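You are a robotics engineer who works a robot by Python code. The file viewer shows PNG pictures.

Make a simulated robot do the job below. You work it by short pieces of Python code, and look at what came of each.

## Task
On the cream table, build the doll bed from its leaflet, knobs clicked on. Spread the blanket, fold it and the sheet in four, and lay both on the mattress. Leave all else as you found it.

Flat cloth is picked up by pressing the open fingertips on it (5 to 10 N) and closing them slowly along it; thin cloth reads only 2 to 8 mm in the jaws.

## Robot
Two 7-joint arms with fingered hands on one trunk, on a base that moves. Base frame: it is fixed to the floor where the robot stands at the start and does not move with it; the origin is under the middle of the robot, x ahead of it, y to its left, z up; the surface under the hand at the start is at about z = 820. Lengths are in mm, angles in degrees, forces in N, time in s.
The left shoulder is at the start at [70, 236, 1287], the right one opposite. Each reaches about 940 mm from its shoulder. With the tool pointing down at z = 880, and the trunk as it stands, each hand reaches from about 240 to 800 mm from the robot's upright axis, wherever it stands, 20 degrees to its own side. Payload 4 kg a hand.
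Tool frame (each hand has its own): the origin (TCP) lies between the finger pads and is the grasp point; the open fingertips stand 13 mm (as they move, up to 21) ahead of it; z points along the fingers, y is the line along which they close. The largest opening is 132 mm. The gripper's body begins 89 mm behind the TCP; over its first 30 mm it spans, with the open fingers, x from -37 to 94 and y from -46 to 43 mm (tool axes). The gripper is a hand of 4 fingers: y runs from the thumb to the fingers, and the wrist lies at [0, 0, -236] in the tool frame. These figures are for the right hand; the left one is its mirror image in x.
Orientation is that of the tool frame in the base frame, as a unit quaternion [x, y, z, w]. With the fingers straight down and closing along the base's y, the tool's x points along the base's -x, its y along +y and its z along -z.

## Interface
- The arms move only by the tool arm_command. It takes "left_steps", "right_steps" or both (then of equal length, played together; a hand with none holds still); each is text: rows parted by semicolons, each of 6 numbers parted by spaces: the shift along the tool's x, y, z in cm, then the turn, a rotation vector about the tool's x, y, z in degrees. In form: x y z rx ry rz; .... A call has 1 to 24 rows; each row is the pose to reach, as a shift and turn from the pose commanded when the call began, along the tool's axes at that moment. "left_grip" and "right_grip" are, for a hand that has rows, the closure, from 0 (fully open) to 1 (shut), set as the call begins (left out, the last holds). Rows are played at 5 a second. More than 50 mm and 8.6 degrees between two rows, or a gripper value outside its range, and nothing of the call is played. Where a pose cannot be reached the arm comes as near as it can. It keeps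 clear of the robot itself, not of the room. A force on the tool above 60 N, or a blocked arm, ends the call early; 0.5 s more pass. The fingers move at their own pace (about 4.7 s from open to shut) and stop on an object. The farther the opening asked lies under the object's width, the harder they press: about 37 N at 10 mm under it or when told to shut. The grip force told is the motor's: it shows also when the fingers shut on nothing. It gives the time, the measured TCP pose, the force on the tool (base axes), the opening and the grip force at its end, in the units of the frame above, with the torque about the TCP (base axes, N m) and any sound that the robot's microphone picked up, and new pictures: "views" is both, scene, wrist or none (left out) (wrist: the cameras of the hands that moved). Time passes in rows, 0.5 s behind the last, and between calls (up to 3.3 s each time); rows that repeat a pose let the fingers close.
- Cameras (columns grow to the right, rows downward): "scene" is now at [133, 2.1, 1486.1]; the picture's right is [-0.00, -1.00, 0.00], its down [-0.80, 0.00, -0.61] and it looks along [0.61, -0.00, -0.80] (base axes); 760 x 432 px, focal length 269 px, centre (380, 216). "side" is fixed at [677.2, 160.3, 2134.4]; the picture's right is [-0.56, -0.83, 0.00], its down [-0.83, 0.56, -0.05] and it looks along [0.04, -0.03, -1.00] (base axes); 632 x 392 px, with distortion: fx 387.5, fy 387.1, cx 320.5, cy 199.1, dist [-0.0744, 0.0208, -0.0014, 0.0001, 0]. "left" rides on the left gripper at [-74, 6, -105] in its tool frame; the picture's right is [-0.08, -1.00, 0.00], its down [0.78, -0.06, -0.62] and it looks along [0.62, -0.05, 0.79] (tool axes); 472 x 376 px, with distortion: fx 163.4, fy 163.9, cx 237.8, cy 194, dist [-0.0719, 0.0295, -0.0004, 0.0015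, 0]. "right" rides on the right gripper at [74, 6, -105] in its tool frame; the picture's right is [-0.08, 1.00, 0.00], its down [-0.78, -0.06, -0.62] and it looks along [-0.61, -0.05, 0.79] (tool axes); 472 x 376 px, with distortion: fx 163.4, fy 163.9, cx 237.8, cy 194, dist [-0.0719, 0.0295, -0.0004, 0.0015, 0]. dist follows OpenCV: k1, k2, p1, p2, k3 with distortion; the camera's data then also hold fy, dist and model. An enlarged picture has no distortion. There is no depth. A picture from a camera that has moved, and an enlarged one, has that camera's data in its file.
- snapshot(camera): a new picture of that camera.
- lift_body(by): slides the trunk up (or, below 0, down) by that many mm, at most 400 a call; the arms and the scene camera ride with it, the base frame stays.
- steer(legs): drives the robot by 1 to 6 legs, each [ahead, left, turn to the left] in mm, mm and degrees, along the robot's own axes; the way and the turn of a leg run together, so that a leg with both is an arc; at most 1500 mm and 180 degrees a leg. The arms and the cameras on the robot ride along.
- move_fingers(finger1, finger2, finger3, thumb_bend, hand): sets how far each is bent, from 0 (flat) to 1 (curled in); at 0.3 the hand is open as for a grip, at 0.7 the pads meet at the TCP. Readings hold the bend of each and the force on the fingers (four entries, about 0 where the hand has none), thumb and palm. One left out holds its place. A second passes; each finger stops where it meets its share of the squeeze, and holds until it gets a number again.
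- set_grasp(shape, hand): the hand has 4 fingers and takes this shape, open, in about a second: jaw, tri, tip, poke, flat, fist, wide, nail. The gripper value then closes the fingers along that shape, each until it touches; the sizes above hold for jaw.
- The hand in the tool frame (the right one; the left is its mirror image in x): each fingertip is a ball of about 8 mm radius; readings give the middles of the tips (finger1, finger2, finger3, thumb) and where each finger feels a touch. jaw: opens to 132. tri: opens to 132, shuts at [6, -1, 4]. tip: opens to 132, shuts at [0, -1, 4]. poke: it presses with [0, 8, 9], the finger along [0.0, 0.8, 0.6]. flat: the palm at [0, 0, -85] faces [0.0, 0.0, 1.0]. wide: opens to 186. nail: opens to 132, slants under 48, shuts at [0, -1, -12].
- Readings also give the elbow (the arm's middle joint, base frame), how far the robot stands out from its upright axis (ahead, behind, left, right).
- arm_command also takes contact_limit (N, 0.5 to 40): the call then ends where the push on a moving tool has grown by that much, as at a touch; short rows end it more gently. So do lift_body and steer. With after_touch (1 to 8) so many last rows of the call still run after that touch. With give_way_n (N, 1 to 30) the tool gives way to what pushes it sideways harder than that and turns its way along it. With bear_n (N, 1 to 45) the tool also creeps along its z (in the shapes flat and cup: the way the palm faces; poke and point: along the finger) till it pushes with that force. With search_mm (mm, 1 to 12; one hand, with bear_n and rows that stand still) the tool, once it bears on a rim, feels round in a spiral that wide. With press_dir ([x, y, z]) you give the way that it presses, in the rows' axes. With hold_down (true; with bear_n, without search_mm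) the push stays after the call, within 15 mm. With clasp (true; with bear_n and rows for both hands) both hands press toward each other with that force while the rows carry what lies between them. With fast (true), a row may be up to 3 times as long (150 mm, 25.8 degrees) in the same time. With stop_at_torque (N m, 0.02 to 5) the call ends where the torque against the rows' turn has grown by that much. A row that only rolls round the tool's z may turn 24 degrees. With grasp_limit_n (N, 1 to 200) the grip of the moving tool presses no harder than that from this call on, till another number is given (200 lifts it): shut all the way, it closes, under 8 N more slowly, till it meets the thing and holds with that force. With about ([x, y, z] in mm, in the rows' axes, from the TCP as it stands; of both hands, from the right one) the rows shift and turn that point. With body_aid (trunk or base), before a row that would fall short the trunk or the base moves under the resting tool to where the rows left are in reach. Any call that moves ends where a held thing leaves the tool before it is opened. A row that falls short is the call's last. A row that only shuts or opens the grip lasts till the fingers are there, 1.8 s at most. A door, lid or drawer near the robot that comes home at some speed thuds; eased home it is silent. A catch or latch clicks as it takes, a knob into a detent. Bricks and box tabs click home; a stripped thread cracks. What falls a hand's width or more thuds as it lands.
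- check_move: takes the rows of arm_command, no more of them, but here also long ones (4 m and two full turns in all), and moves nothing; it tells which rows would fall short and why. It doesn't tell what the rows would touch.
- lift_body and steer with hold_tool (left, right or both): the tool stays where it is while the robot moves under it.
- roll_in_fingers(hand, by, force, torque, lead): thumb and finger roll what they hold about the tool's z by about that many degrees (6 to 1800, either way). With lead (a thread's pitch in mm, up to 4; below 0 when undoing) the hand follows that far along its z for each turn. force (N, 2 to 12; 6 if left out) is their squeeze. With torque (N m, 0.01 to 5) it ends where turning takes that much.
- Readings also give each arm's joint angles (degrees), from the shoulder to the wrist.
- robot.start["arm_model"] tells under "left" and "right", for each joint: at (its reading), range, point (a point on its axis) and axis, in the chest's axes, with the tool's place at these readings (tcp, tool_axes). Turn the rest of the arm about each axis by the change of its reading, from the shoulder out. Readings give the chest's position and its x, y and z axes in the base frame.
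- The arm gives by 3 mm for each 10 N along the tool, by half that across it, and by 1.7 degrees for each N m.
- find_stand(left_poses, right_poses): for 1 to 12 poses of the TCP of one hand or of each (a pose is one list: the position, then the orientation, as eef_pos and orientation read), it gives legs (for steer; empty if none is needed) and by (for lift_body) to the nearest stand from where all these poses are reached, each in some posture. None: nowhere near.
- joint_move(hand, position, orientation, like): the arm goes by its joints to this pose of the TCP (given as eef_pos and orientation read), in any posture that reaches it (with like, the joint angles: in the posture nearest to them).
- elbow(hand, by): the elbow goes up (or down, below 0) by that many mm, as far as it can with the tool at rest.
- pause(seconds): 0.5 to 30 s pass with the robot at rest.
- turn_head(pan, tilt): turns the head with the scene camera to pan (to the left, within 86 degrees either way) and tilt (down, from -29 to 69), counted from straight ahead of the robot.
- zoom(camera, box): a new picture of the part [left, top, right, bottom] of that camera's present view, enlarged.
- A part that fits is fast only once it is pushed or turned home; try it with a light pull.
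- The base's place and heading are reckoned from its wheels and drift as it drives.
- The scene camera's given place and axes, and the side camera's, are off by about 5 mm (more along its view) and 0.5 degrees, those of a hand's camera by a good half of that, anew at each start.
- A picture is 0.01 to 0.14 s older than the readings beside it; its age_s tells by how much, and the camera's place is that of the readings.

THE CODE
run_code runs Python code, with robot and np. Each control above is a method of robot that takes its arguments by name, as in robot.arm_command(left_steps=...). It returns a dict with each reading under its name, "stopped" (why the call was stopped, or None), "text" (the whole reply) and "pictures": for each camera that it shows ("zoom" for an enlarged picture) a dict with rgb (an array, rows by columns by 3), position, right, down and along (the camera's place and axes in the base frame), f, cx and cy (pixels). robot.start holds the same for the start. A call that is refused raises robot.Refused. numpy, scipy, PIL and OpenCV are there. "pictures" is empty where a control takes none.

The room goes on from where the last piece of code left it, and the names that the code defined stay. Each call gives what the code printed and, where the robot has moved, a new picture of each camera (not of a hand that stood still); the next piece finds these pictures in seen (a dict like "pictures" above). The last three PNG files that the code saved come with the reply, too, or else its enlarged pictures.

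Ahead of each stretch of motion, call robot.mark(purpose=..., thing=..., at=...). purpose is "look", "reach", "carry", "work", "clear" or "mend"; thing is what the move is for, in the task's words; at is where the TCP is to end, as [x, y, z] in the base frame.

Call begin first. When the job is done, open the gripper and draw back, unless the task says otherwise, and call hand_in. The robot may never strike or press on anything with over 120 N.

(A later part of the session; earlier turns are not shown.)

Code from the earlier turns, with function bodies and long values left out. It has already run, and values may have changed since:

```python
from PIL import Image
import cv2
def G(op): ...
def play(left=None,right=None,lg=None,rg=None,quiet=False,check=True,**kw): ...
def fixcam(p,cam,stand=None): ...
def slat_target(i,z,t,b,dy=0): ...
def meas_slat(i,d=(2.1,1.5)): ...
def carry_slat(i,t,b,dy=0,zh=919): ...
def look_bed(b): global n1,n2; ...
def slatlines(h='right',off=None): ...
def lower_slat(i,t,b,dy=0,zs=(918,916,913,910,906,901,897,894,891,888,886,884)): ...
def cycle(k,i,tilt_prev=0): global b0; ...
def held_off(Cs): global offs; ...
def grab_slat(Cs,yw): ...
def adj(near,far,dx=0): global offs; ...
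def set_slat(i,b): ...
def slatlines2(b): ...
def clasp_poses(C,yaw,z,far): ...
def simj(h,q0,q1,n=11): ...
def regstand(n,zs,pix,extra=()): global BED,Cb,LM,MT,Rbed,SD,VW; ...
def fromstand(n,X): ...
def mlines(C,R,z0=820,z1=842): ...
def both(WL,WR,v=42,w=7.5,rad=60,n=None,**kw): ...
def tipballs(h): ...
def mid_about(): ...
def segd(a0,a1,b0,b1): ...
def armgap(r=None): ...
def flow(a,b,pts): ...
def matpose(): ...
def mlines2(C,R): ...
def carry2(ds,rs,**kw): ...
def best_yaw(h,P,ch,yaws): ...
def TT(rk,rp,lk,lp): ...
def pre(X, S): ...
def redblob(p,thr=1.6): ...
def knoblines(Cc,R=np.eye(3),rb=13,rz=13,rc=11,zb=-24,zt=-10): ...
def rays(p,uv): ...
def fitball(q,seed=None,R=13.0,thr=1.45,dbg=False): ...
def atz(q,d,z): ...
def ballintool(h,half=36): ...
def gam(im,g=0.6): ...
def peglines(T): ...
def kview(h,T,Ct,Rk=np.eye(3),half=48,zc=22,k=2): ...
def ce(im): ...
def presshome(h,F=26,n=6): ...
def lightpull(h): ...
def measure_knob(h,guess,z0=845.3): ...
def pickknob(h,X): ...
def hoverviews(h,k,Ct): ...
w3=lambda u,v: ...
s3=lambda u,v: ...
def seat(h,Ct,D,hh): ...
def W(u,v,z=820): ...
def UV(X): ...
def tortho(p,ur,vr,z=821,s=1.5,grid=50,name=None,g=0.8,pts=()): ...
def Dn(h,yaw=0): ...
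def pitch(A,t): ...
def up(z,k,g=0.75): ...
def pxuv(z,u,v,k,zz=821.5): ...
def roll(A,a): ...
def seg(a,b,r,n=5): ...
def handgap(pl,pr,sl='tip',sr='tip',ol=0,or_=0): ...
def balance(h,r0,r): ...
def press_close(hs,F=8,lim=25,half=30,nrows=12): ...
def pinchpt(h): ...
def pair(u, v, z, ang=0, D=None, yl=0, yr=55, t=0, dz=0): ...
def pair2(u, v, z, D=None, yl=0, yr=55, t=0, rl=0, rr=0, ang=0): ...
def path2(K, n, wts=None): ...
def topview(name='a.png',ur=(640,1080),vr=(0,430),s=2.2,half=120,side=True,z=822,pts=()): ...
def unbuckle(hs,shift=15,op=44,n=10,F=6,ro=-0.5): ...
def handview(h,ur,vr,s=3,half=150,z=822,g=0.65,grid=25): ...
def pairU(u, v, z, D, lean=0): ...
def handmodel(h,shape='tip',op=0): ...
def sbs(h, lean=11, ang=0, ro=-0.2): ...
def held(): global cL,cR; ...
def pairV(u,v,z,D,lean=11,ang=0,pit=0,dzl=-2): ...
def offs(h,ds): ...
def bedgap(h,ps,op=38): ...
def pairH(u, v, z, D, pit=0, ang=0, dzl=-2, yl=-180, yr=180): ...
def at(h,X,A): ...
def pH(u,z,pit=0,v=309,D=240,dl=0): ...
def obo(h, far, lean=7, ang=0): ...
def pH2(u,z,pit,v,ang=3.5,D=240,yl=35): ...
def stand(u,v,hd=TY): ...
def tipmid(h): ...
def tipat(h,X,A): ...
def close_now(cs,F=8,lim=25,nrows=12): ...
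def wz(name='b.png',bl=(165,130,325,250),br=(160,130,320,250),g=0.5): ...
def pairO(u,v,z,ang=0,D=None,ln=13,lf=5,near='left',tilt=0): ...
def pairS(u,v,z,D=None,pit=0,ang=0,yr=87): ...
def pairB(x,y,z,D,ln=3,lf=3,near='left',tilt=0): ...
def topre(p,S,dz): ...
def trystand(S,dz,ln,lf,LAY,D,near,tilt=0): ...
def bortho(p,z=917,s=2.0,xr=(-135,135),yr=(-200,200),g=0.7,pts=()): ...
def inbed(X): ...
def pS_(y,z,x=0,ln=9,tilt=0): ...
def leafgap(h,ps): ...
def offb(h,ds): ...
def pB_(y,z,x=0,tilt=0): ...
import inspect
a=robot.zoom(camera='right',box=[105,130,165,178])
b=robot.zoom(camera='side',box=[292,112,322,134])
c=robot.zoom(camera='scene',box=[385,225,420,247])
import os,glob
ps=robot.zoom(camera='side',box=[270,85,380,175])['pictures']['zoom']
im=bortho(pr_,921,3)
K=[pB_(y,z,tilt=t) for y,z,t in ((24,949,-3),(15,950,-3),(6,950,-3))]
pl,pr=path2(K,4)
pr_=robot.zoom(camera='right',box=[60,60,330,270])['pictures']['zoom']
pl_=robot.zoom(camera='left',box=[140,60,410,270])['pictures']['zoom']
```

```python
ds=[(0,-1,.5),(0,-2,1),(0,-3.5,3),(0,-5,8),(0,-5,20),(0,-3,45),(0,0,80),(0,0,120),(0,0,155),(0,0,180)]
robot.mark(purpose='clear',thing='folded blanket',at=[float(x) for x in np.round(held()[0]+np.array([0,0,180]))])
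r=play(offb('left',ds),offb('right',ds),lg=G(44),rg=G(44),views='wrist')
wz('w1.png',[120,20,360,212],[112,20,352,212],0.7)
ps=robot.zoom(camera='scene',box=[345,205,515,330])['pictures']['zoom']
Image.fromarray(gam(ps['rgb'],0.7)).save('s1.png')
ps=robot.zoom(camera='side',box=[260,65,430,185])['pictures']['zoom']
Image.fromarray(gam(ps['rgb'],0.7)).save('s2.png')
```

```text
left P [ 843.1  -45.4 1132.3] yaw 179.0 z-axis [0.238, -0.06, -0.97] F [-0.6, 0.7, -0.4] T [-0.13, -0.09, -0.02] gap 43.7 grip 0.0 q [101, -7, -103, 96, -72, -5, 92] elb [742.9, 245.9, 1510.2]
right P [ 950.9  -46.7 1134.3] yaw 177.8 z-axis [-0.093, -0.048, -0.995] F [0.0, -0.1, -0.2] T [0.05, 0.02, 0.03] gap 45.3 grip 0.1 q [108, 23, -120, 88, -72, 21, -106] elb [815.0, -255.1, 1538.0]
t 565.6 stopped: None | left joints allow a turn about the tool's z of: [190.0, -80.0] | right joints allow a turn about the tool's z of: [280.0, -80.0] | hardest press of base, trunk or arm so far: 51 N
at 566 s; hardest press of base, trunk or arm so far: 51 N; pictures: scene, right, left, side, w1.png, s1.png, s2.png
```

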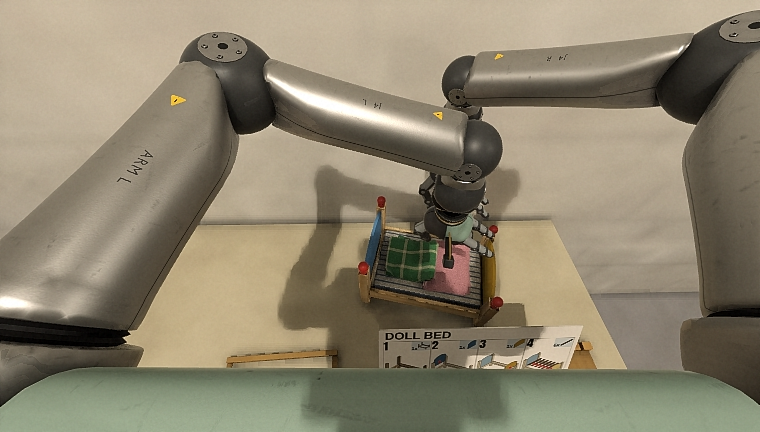

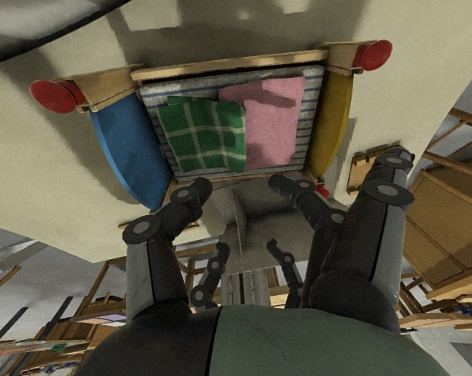

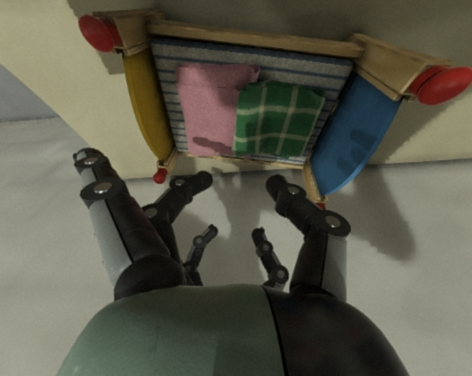

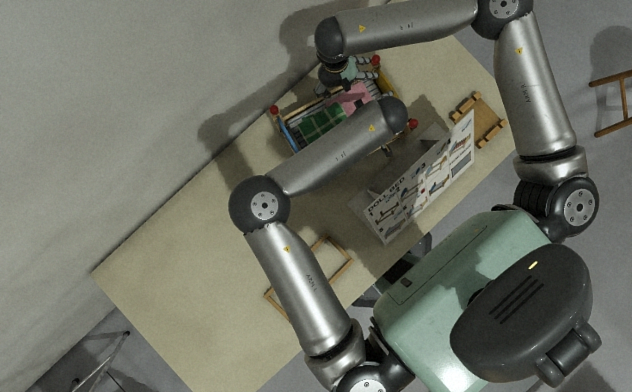

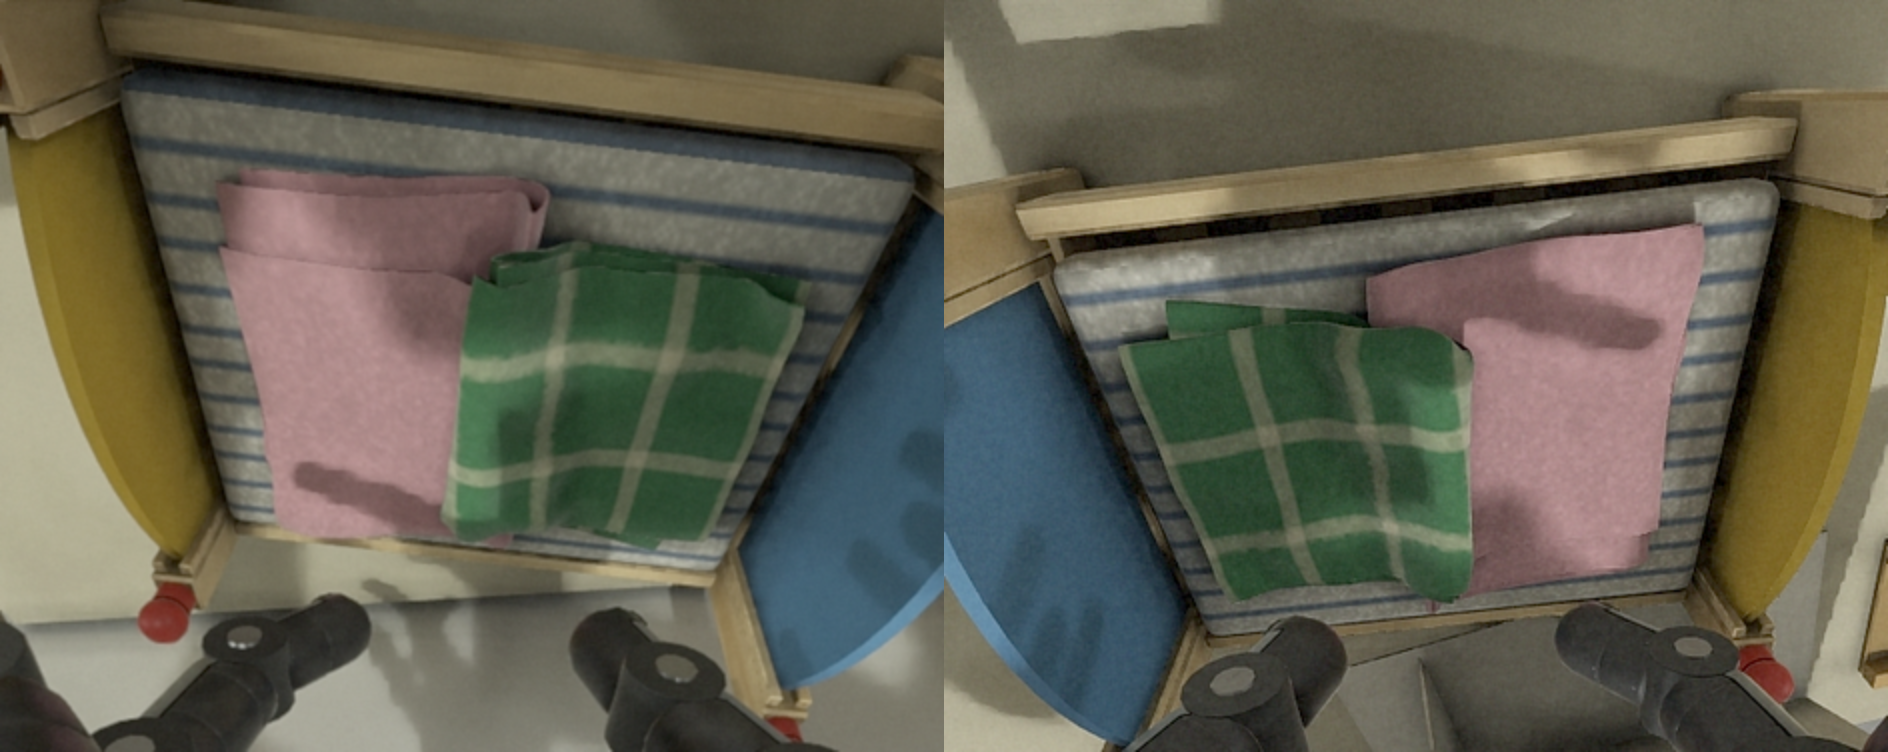

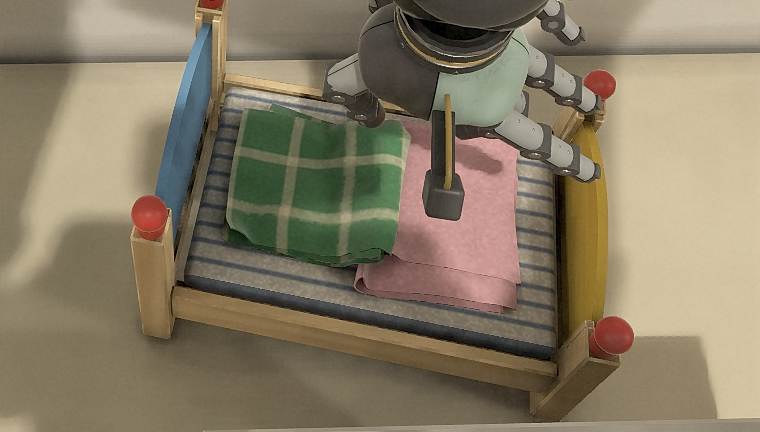

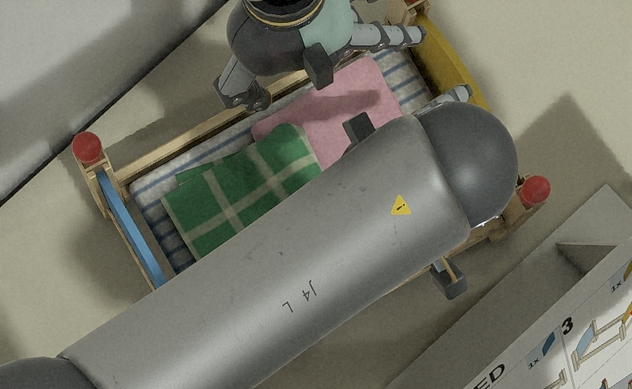

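```python
n=10
s=(1-np.cos(np.pi*np.arange(1,n+1)/n))/2
dl=[(-70*t,260*t,25*t) for t in s]
dr=[(-150*t*t,-230*t,25*t) for t in s]
L=offs('left',dl); R=offs('right',dr)
print(np.round(L[-1][0]),np.round(R[-1][0]))
print(np.max(np.linalg.norm(np.diff(np.array(dl),axis=0),axis=1)),np.max(np.linalg.norm(np.diff(np.array(dr),axis=0),axis=1)))
try:
    print([round(handgap(a,b)) for a,b in zip(L,R)])
except Exception as e: print('hg',e)
```

```text
[ 728.  198. 1157.] [ 844. -300. 1159.]
41.78162318282403 44.65135766561533
[16, 40, 83, 111, 141, 190, 245, 292, 323, 335]
at 566 s; hardest press of base, trunk or arm so far: 51 N; pictures: none, as the robot has not moved
```

```python
robot.mark(purpose='clear',thing='doll bed',at=[float(x) for x in np.round(L[-1][0])])
r=play(L,R,lg=0,rg=0)
print(armgap())
ps=robot.zoom(camera='scene',box=[345,185,525,330])['pictures']['zoom']
Image.fromarray(gam(ps['rgb'],0.8)).save('s1.png')
ps=robot.zoom(camera='side',box=[255,45,435,185])['pictures']['zoom']
Image.fromarray(gam(ps['rgb'],0.8)).save('s2.png')
Image.fromarray(bortho(fixcam(ps,'side',0),924,3)).save('s3.png')
```

```text
left P [ 727.5  198.1 1156.7] yaw 179.0 z-axis [0.236, -0.062, -0.97] F [-0.4, 0.6, 0.3] T [-0.11, -0.03, -0.03] gap 132.0 grip 0.1 q [110, 36, -109, 143, -71, -10, 94] elb [649.8, 487.0, 1543.9]
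right P [ 843.8 -299.7 1159.7] yaw 177.8 z-axis [-0.093, -0.05, -0.994] F [0.2, 0.1, -0.1] T [0.02, 0.04, 0.02] gap 131.8 grip 0.1 q [125, 67, -130, 118, -83, 11, -122] elb [673.0, -483.0, 1528.9]
t 568.1 stopped: None | left joints allow a turn about the tool's z of: [260.0, -80.0] | right joints allow a turn about the tool's z of: [290.0, -50.0] | hardest press of base, trunk or arm so far: 51 N
521
at 568 s; hardest press of base, trunk or arm so far: 51 N; pictures: scene, right, left, side, s1.png, s2.png, s3.png
```

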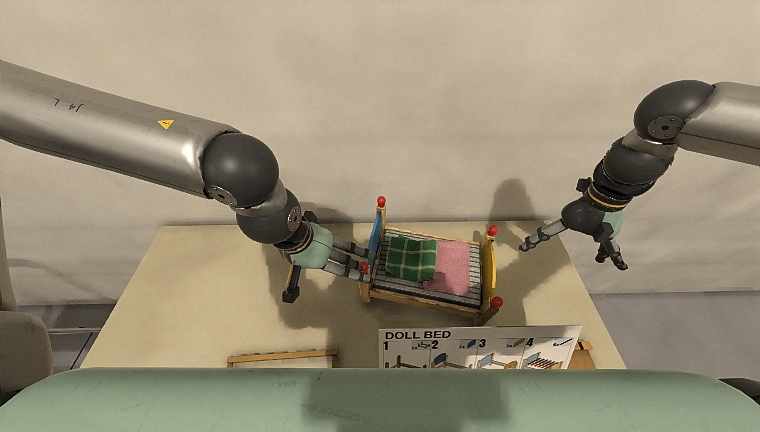

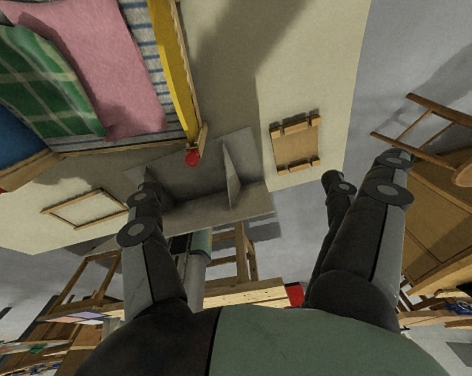

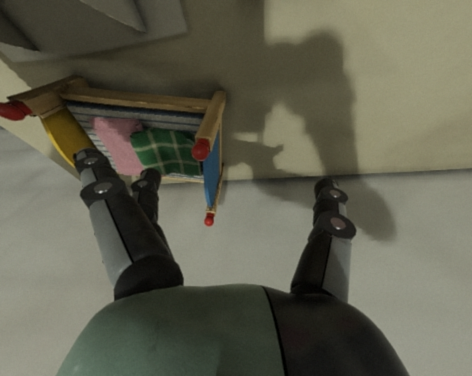

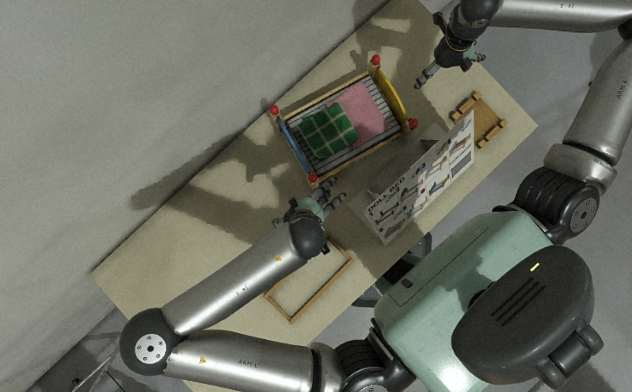

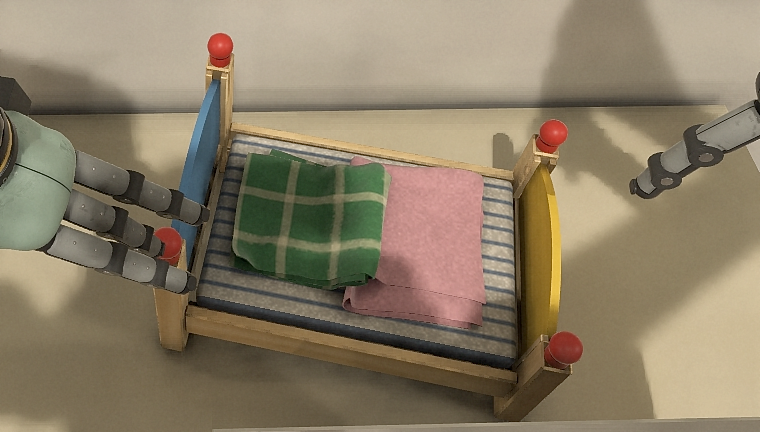

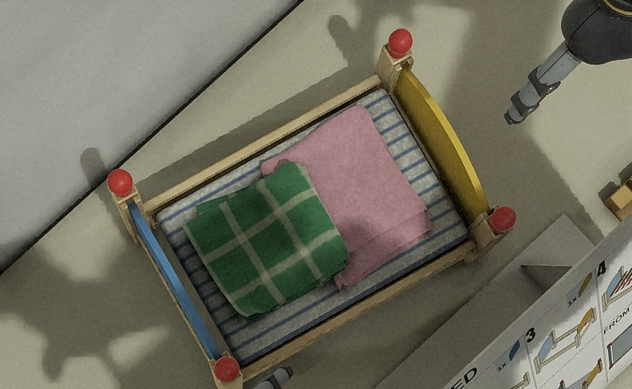

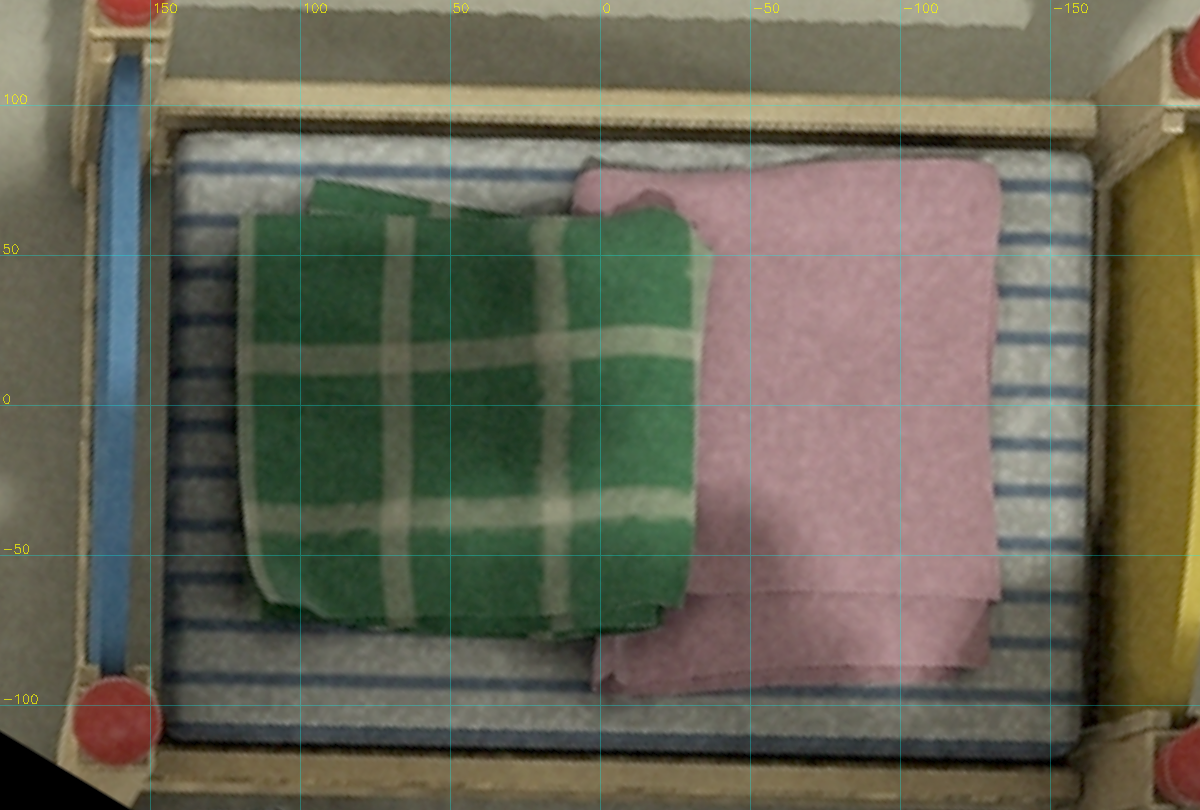

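```python
p0=robot.start['pictures']['side']['rgb']; p1=robot.snapshot(camera='side')['pictures']['side']['rgb']
Image.fromarray(np.vstack([cv2.resize(p0,None,fx=1.8,fy=1.8,interpolation=cv2.INTER_CUBIC),cv2.resize(p1,None,fx=1.8,fy=1.8,interpolation=cv2.INTER_CUBIC)])).save('s1.png')
ps=robot.zoom(camera='side',box=[350,90,510,250])['pictures']['zoom']
Image.fromarray(gam(ps['rgb'],0.9)).resize((1264,784),Image.BICUBIC).save('s2.png')
hl,hr=held()
print('in bed frame',np.round(inbed(hl)),np.round(inbed(hr)))
for h,P in (('L',inbed(hl)),('R',inbed(hr))):
    print(h,[round(float(np.linalg.norm(np.array(P)[:3]-np.array([x,y,z])))) for x,y,z in ((-113,175,1063),(113,175,1063),(-113,-175,1013),(113,-175,1013))])
```

```text
in bed frame [-177.  241. 1152.] [ -46. -253. 1155.]
L [128, 310, 443, 526]
R [443, 466, 176, 227]
at 568 s; hardest press of base, trunk or arm so far: 51 N; pictures: s1.png, s2.png
```

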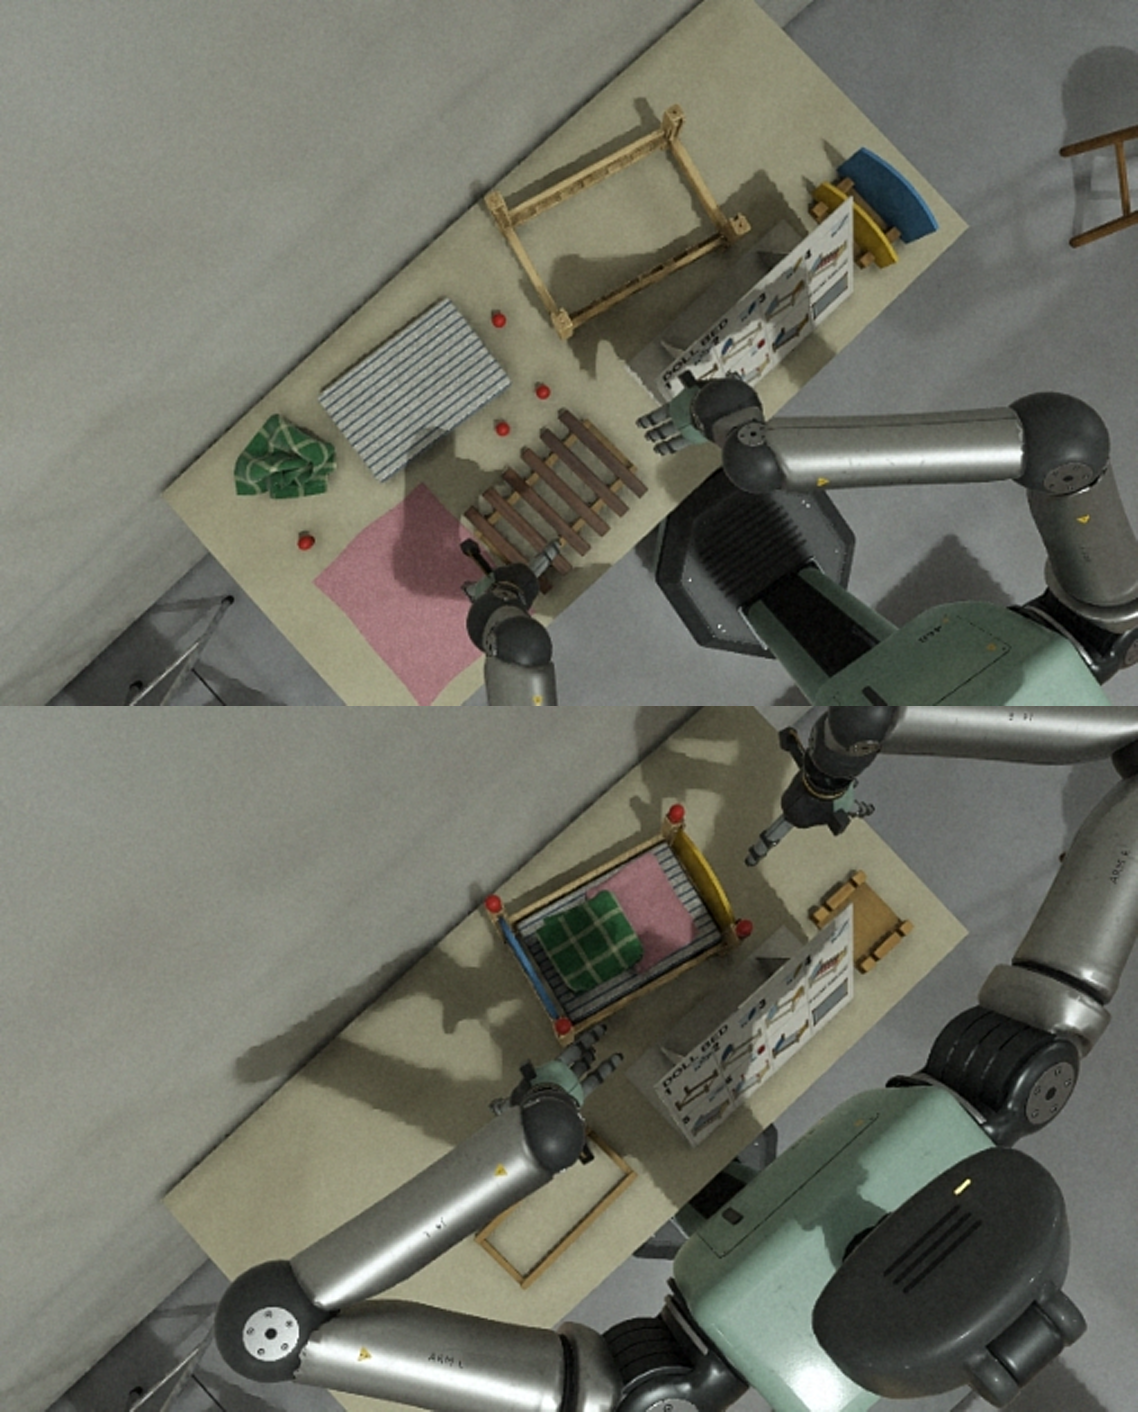

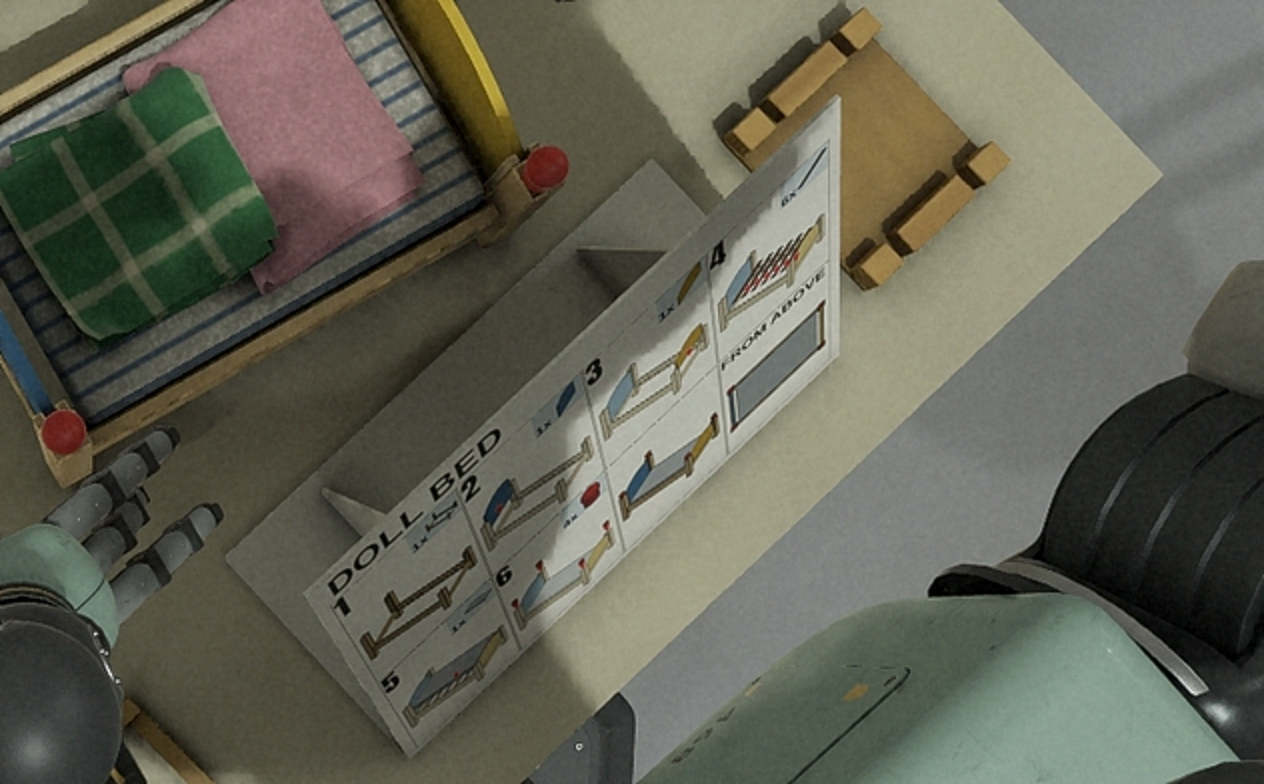

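Request:
hand_in()

```text
Handed in.
```

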